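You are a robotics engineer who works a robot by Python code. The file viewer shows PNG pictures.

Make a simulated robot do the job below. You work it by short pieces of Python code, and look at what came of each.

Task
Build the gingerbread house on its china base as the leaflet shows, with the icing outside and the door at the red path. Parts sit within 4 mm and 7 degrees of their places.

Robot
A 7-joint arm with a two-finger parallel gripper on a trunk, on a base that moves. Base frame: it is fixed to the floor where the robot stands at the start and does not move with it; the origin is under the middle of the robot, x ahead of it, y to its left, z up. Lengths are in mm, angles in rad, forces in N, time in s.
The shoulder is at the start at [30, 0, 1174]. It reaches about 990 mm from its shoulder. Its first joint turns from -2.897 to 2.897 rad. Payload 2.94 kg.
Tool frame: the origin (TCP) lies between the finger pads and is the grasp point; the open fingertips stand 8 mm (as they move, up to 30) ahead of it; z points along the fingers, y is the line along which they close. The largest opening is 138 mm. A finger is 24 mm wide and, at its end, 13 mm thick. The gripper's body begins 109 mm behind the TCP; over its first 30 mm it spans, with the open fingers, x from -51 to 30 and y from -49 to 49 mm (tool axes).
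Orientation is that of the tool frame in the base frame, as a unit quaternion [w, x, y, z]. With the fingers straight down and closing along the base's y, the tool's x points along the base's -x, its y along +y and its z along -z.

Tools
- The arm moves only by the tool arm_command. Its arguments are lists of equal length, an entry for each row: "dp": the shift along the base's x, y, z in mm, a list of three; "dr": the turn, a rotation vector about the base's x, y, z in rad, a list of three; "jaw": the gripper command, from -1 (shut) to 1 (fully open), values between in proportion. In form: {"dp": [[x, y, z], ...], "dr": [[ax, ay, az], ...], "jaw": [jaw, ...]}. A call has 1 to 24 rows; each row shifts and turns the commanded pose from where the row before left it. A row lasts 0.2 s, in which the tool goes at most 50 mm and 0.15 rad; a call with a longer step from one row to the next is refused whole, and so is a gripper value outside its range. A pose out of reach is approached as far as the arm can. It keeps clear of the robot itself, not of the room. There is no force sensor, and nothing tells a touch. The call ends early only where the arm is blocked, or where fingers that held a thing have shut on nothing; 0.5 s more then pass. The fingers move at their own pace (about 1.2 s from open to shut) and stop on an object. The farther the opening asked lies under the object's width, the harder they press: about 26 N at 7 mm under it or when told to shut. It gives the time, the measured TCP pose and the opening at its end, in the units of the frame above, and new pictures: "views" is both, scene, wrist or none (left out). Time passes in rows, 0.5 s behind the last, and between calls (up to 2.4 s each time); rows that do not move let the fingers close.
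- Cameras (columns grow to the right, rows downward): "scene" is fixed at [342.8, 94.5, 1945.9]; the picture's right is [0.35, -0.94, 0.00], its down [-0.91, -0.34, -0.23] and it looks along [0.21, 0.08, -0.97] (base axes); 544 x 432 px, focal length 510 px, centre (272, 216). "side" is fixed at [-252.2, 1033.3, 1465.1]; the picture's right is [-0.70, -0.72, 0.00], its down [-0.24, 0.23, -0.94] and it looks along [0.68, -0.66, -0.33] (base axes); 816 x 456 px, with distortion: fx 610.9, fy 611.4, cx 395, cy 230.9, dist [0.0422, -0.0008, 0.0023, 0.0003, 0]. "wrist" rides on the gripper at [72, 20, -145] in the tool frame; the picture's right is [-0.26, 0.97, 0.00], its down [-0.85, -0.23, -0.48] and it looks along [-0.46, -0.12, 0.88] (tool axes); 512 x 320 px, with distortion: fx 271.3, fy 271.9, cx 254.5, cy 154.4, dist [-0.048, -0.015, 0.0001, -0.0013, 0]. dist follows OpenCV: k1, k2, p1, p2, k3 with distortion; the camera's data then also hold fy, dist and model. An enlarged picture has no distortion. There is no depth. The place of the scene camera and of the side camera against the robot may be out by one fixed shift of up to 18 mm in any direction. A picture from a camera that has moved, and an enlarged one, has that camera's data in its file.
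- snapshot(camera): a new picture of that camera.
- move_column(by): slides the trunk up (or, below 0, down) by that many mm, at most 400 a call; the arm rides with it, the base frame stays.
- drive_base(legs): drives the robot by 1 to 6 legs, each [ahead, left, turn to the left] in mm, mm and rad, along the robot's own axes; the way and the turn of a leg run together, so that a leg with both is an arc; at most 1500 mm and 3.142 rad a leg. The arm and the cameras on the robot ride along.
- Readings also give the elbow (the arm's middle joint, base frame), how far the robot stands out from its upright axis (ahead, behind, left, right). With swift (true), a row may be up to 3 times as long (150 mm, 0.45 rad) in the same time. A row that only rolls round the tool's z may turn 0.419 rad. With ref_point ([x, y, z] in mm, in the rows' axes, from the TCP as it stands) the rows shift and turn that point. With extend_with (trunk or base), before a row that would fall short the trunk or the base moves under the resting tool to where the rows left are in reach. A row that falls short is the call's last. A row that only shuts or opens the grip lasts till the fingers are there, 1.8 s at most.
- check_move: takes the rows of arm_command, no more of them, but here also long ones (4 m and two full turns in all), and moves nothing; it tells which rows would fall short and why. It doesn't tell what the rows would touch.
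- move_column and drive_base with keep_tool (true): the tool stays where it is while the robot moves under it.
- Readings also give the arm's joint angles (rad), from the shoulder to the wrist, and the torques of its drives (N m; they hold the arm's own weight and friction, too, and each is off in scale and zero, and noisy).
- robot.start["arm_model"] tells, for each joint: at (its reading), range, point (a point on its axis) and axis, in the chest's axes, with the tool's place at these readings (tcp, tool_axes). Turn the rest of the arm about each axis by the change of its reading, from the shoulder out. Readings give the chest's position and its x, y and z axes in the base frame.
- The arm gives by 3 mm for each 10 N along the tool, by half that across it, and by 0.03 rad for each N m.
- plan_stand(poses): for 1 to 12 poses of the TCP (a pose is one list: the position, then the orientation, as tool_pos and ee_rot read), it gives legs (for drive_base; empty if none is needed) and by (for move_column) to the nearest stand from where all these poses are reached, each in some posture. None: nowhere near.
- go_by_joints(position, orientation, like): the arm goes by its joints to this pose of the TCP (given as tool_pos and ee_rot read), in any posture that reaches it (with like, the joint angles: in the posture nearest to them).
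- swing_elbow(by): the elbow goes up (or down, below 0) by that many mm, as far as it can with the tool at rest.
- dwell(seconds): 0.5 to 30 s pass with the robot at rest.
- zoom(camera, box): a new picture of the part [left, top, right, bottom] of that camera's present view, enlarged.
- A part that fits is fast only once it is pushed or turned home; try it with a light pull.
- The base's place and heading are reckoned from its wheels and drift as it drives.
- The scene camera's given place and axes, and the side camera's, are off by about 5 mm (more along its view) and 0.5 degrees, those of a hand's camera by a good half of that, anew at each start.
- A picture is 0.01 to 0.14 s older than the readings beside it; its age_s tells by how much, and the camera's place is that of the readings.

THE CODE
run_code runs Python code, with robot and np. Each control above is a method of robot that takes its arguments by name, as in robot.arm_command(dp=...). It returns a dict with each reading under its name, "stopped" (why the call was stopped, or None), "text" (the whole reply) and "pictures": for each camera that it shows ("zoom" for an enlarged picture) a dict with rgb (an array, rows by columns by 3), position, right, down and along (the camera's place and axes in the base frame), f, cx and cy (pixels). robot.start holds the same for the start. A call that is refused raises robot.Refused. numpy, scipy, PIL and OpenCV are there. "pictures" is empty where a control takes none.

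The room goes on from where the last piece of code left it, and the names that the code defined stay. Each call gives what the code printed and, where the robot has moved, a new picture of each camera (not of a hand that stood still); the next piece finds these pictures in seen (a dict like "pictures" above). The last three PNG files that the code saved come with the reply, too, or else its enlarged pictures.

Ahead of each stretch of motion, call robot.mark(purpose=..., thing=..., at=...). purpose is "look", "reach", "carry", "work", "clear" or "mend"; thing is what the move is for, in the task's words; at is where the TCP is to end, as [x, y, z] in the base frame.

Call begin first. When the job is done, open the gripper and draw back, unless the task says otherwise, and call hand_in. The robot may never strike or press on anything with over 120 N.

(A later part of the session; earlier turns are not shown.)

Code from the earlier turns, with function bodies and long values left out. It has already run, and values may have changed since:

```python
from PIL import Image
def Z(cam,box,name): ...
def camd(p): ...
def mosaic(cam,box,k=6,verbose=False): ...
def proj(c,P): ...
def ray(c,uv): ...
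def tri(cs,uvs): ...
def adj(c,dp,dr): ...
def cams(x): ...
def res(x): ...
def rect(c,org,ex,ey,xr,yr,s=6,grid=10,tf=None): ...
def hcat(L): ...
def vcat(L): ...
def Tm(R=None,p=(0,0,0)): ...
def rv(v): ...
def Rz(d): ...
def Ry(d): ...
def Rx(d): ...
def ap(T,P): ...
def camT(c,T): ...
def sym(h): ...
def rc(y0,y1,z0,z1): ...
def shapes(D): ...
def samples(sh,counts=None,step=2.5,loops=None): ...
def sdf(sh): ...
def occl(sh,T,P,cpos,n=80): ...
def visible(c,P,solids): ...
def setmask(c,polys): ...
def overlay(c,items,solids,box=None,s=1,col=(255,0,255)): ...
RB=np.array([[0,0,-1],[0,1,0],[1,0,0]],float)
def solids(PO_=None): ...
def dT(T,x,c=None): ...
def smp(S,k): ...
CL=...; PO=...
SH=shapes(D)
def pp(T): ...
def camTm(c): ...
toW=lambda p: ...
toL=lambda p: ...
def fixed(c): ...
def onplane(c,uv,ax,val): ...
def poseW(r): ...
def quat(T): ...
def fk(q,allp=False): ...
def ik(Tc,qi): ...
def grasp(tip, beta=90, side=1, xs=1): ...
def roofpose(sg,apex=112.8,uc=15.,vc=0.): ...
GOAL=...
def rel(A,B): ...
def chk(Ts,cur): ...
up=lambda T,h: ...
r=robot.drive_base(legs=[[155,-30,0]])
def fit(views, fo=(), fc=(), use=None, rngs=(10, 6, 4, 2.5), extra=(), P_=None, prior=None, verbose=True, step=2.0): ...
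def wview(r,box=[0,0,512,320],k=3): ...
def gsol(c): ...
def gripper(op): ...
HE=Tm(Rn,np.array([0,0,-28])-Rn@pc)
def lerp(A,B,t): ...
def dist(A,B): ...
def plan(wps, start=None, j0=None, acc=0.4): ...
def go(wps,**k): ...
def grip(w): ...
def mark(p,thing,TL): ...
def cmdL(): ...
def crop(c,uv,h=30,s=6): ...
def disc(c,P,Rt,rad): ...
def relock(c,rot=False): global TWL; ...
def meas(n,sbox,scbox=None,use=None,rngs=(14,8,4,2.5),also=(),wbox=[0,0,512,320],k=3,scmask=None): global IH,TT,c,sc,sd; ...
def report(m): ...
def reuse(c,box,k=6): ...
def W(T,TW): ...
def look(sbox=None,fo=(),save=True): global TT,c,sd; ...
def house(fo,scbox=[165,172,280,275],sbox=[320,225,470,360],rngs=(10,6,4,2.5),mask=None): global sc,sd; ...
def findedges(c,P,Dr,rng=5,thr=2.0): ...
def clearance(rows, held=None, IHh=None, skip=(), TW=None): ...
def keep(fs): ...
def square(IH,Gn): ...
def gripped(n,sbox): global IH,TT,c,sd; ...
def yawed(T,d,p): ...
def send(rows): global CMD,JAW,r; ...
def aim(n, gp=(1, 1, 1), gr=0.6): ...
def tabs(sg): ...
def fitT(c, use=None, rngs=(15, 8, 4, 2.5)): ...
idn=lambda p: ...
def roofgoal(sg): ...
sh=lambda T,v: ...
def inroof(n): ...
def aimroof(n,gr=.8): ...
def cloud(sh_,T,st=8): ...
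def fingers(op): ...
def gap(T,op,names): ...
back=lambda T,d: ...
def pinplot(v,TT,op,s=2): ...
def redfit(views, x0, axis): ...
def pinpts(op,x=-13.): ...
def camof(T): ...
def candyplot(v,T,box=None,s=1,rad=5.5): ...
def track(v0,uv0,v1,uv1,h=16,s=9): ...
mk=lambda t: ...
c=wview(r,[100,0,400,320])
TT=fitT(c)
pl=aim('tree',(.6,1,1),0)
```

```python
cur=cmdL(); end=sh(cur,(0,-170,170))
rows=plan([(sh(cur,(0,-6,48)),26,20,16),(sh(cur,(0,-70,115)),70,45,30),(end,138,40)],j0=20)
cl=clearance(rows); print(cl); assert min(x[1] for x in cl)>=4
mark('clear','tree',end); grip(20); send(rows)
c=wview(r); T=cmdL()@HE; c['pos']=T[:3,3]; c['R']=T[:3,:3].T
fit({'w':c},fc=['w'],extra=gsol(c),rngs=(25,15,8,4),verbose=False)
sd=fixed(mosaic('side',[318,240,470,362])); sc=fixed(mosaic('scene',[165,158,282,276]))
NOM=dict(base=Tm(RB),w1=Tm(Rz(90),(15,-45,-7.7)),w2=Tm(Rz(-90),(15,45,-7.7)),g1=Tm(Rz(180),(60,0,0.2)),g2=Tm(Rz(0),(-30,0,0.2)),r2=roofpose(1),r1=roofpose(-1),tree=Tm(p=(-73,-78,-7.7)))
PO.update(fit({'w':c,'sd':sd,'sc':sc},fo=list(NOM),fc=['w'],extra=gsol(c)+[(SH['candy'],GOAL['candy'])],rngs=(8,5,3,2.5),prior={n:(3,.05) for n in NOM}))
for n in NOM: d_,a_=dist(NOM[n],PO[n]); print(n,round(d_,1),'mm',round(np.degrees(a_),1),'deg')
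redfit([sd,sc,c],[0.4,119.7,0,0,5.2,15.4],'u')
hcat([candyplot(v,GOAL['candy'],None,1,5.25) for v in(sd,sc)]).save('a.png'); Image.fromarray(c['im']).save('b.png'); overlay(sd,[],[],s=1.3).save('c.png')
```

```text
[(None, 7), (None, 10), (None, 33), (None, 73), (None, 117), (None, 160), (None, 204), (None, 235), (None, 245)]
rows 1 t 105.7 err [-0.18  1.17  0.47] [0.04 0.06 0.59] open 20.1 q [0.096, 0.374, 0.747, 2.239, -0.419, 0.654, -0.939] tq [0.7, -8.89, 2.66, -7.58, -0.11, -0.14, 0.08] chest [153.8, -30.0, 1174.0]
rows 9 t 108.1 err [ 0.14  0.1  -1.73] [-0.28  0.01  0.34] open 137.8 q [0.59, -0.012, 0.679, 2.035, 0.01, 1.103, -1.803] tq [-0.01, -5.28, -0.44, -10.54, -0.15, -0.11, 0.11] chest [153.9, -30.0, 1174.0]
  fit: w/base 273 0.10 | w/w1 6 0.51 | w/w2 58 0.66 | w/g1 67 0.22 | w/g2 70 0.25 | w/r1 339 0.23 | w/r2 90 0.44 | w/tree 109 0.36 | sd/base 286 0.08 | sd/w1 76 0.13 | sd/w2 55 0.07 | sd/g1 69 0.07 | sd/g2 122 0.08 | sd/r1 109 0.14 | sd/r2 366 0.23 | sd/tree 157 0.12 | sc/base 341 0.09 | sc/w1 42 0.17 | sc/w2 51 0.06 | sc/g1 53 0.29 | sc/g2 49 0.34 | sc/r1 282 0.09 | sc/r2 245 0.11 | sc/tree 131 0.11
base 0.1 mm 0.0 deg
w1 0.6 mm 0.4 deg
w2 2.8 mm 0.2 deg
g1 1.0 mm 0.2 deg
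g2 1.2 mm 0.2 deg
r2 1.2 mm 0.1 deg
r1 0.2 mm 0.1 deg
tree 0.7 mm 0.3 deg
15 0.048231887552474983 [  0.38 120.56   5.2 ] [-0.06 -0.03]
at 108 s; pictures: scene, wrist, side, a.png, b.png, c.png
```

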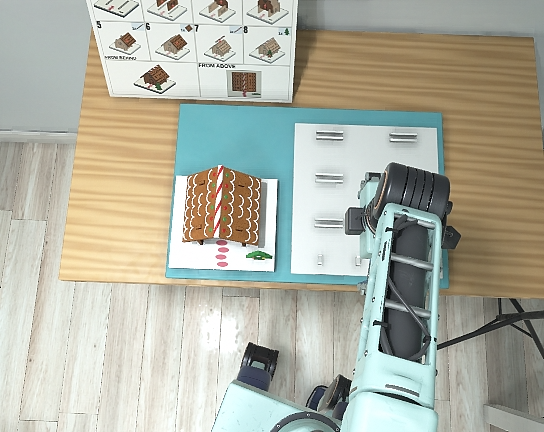

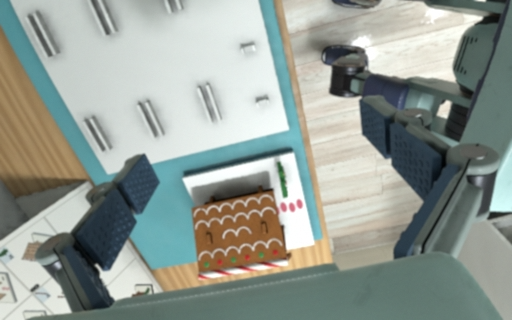

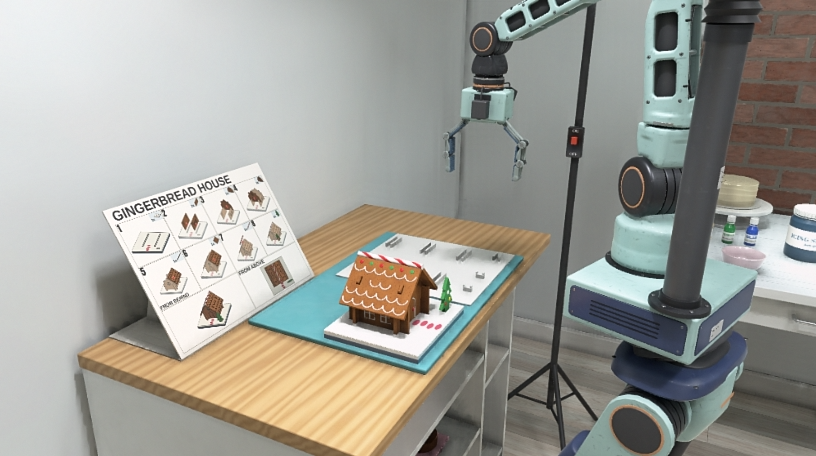

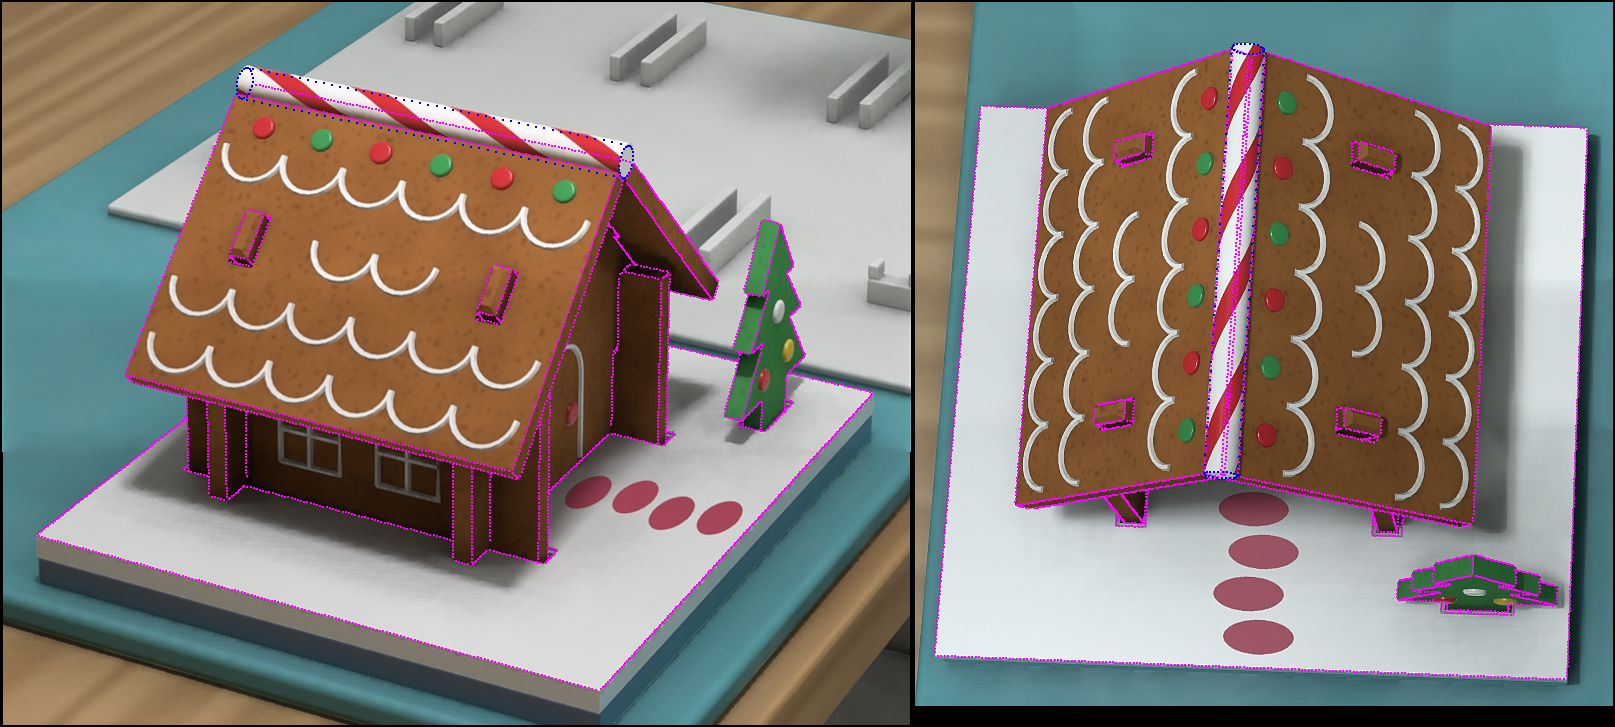

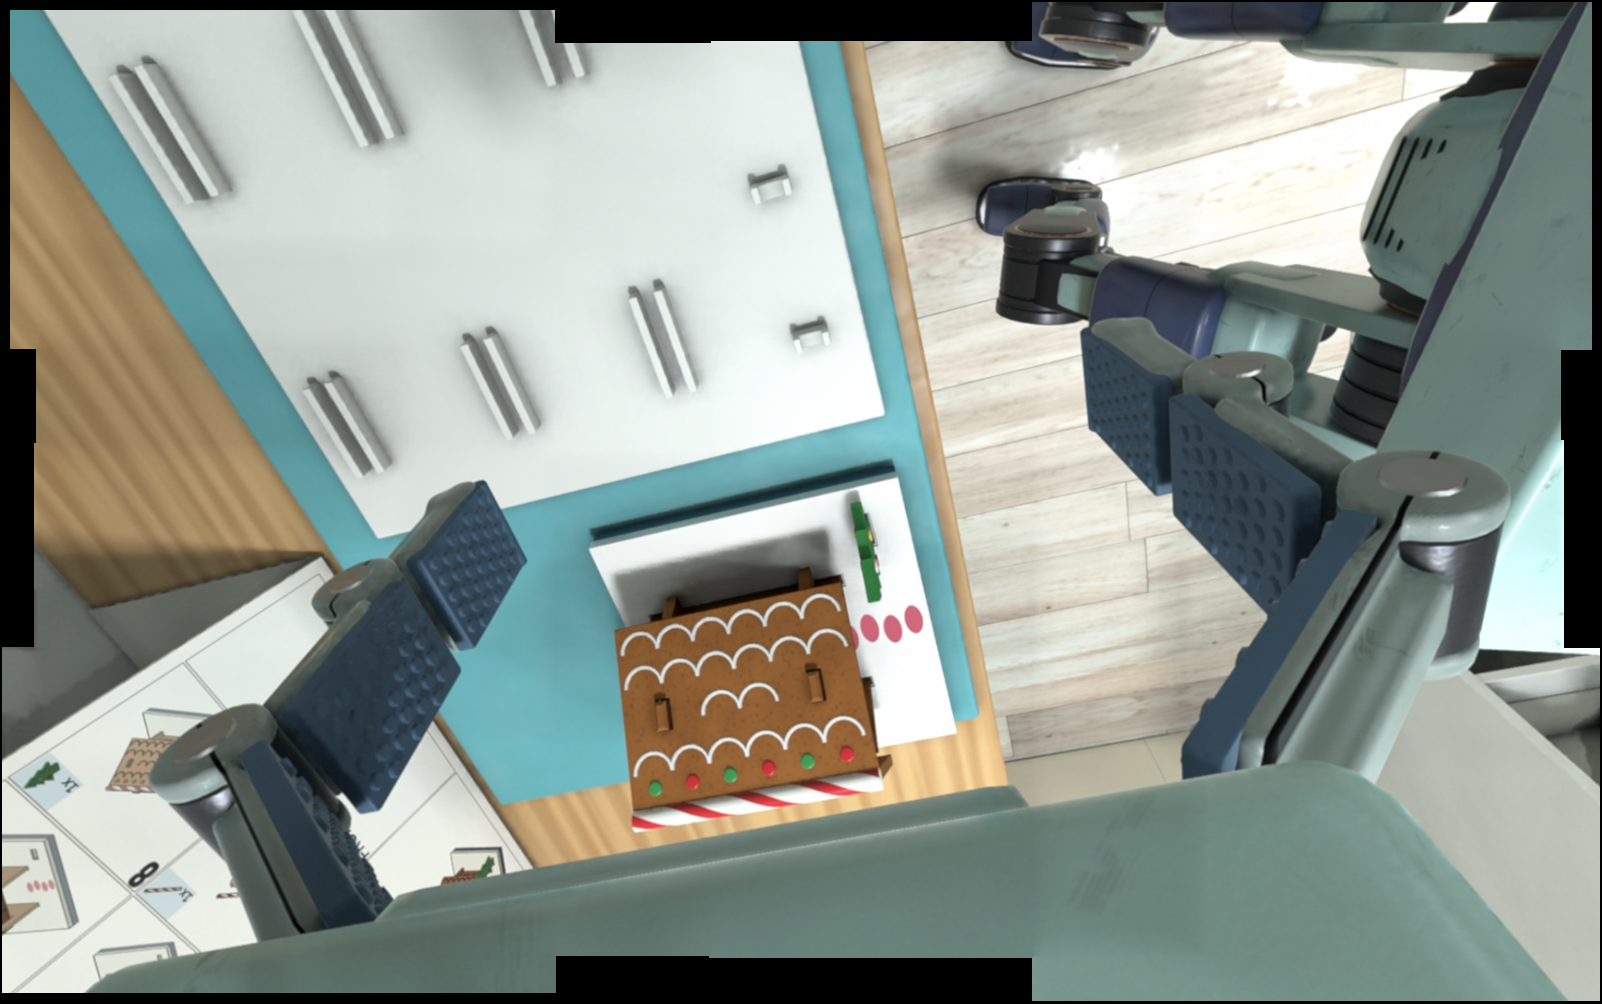

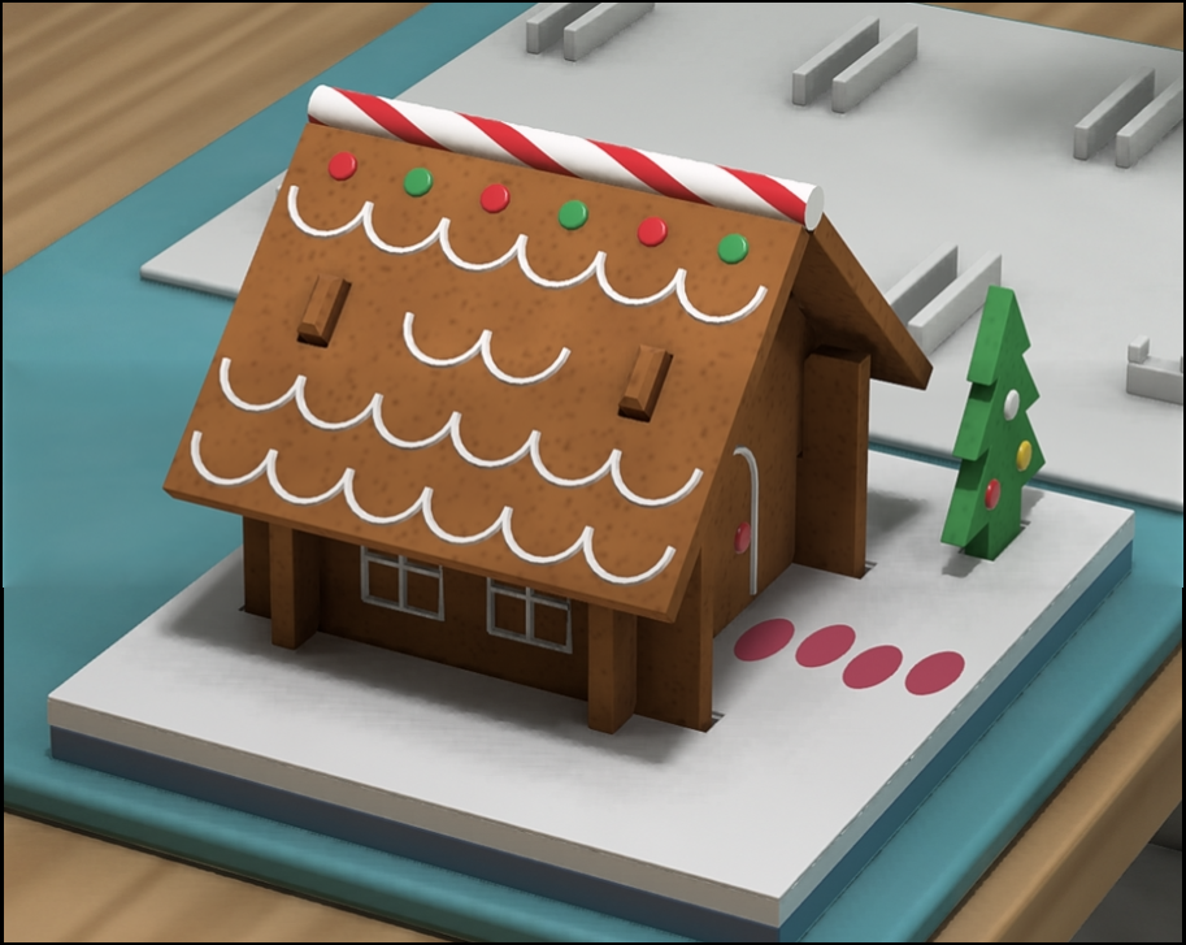

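```python
print(rel(NOM['w2'],PO['w2'])[0])
T_start=Tm(p=(10.05,-223.05,-12.78))
a=rect(CL['sd0'],[-4.3,0,0],[0,-1,0],[0,0,1],(-40,40),(5,50),s=10,grid=5,tf=lambda p:ap(T_start,p))
b=rect(sd,[-4.3,0,0],[0,-1,0],[0,0,1],(-40,40),(5,50),s=10,grid=5,tf=lambda p:ap(NOM['w2'],p))
hcat([a,b]).save('a.png')
```

```text
[0.760351982518161, 0.20609939512154796, -2.705897832408435]
at 108 s; pictures: a.png
```

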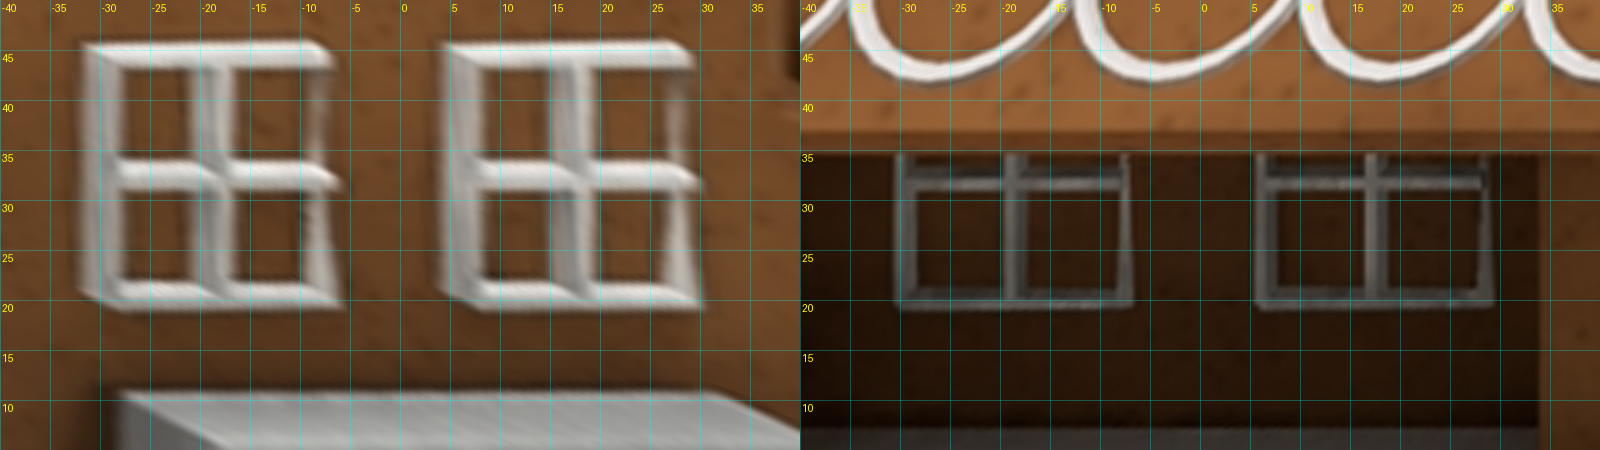

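Request:
hand_in()

```text
Handed in.
```

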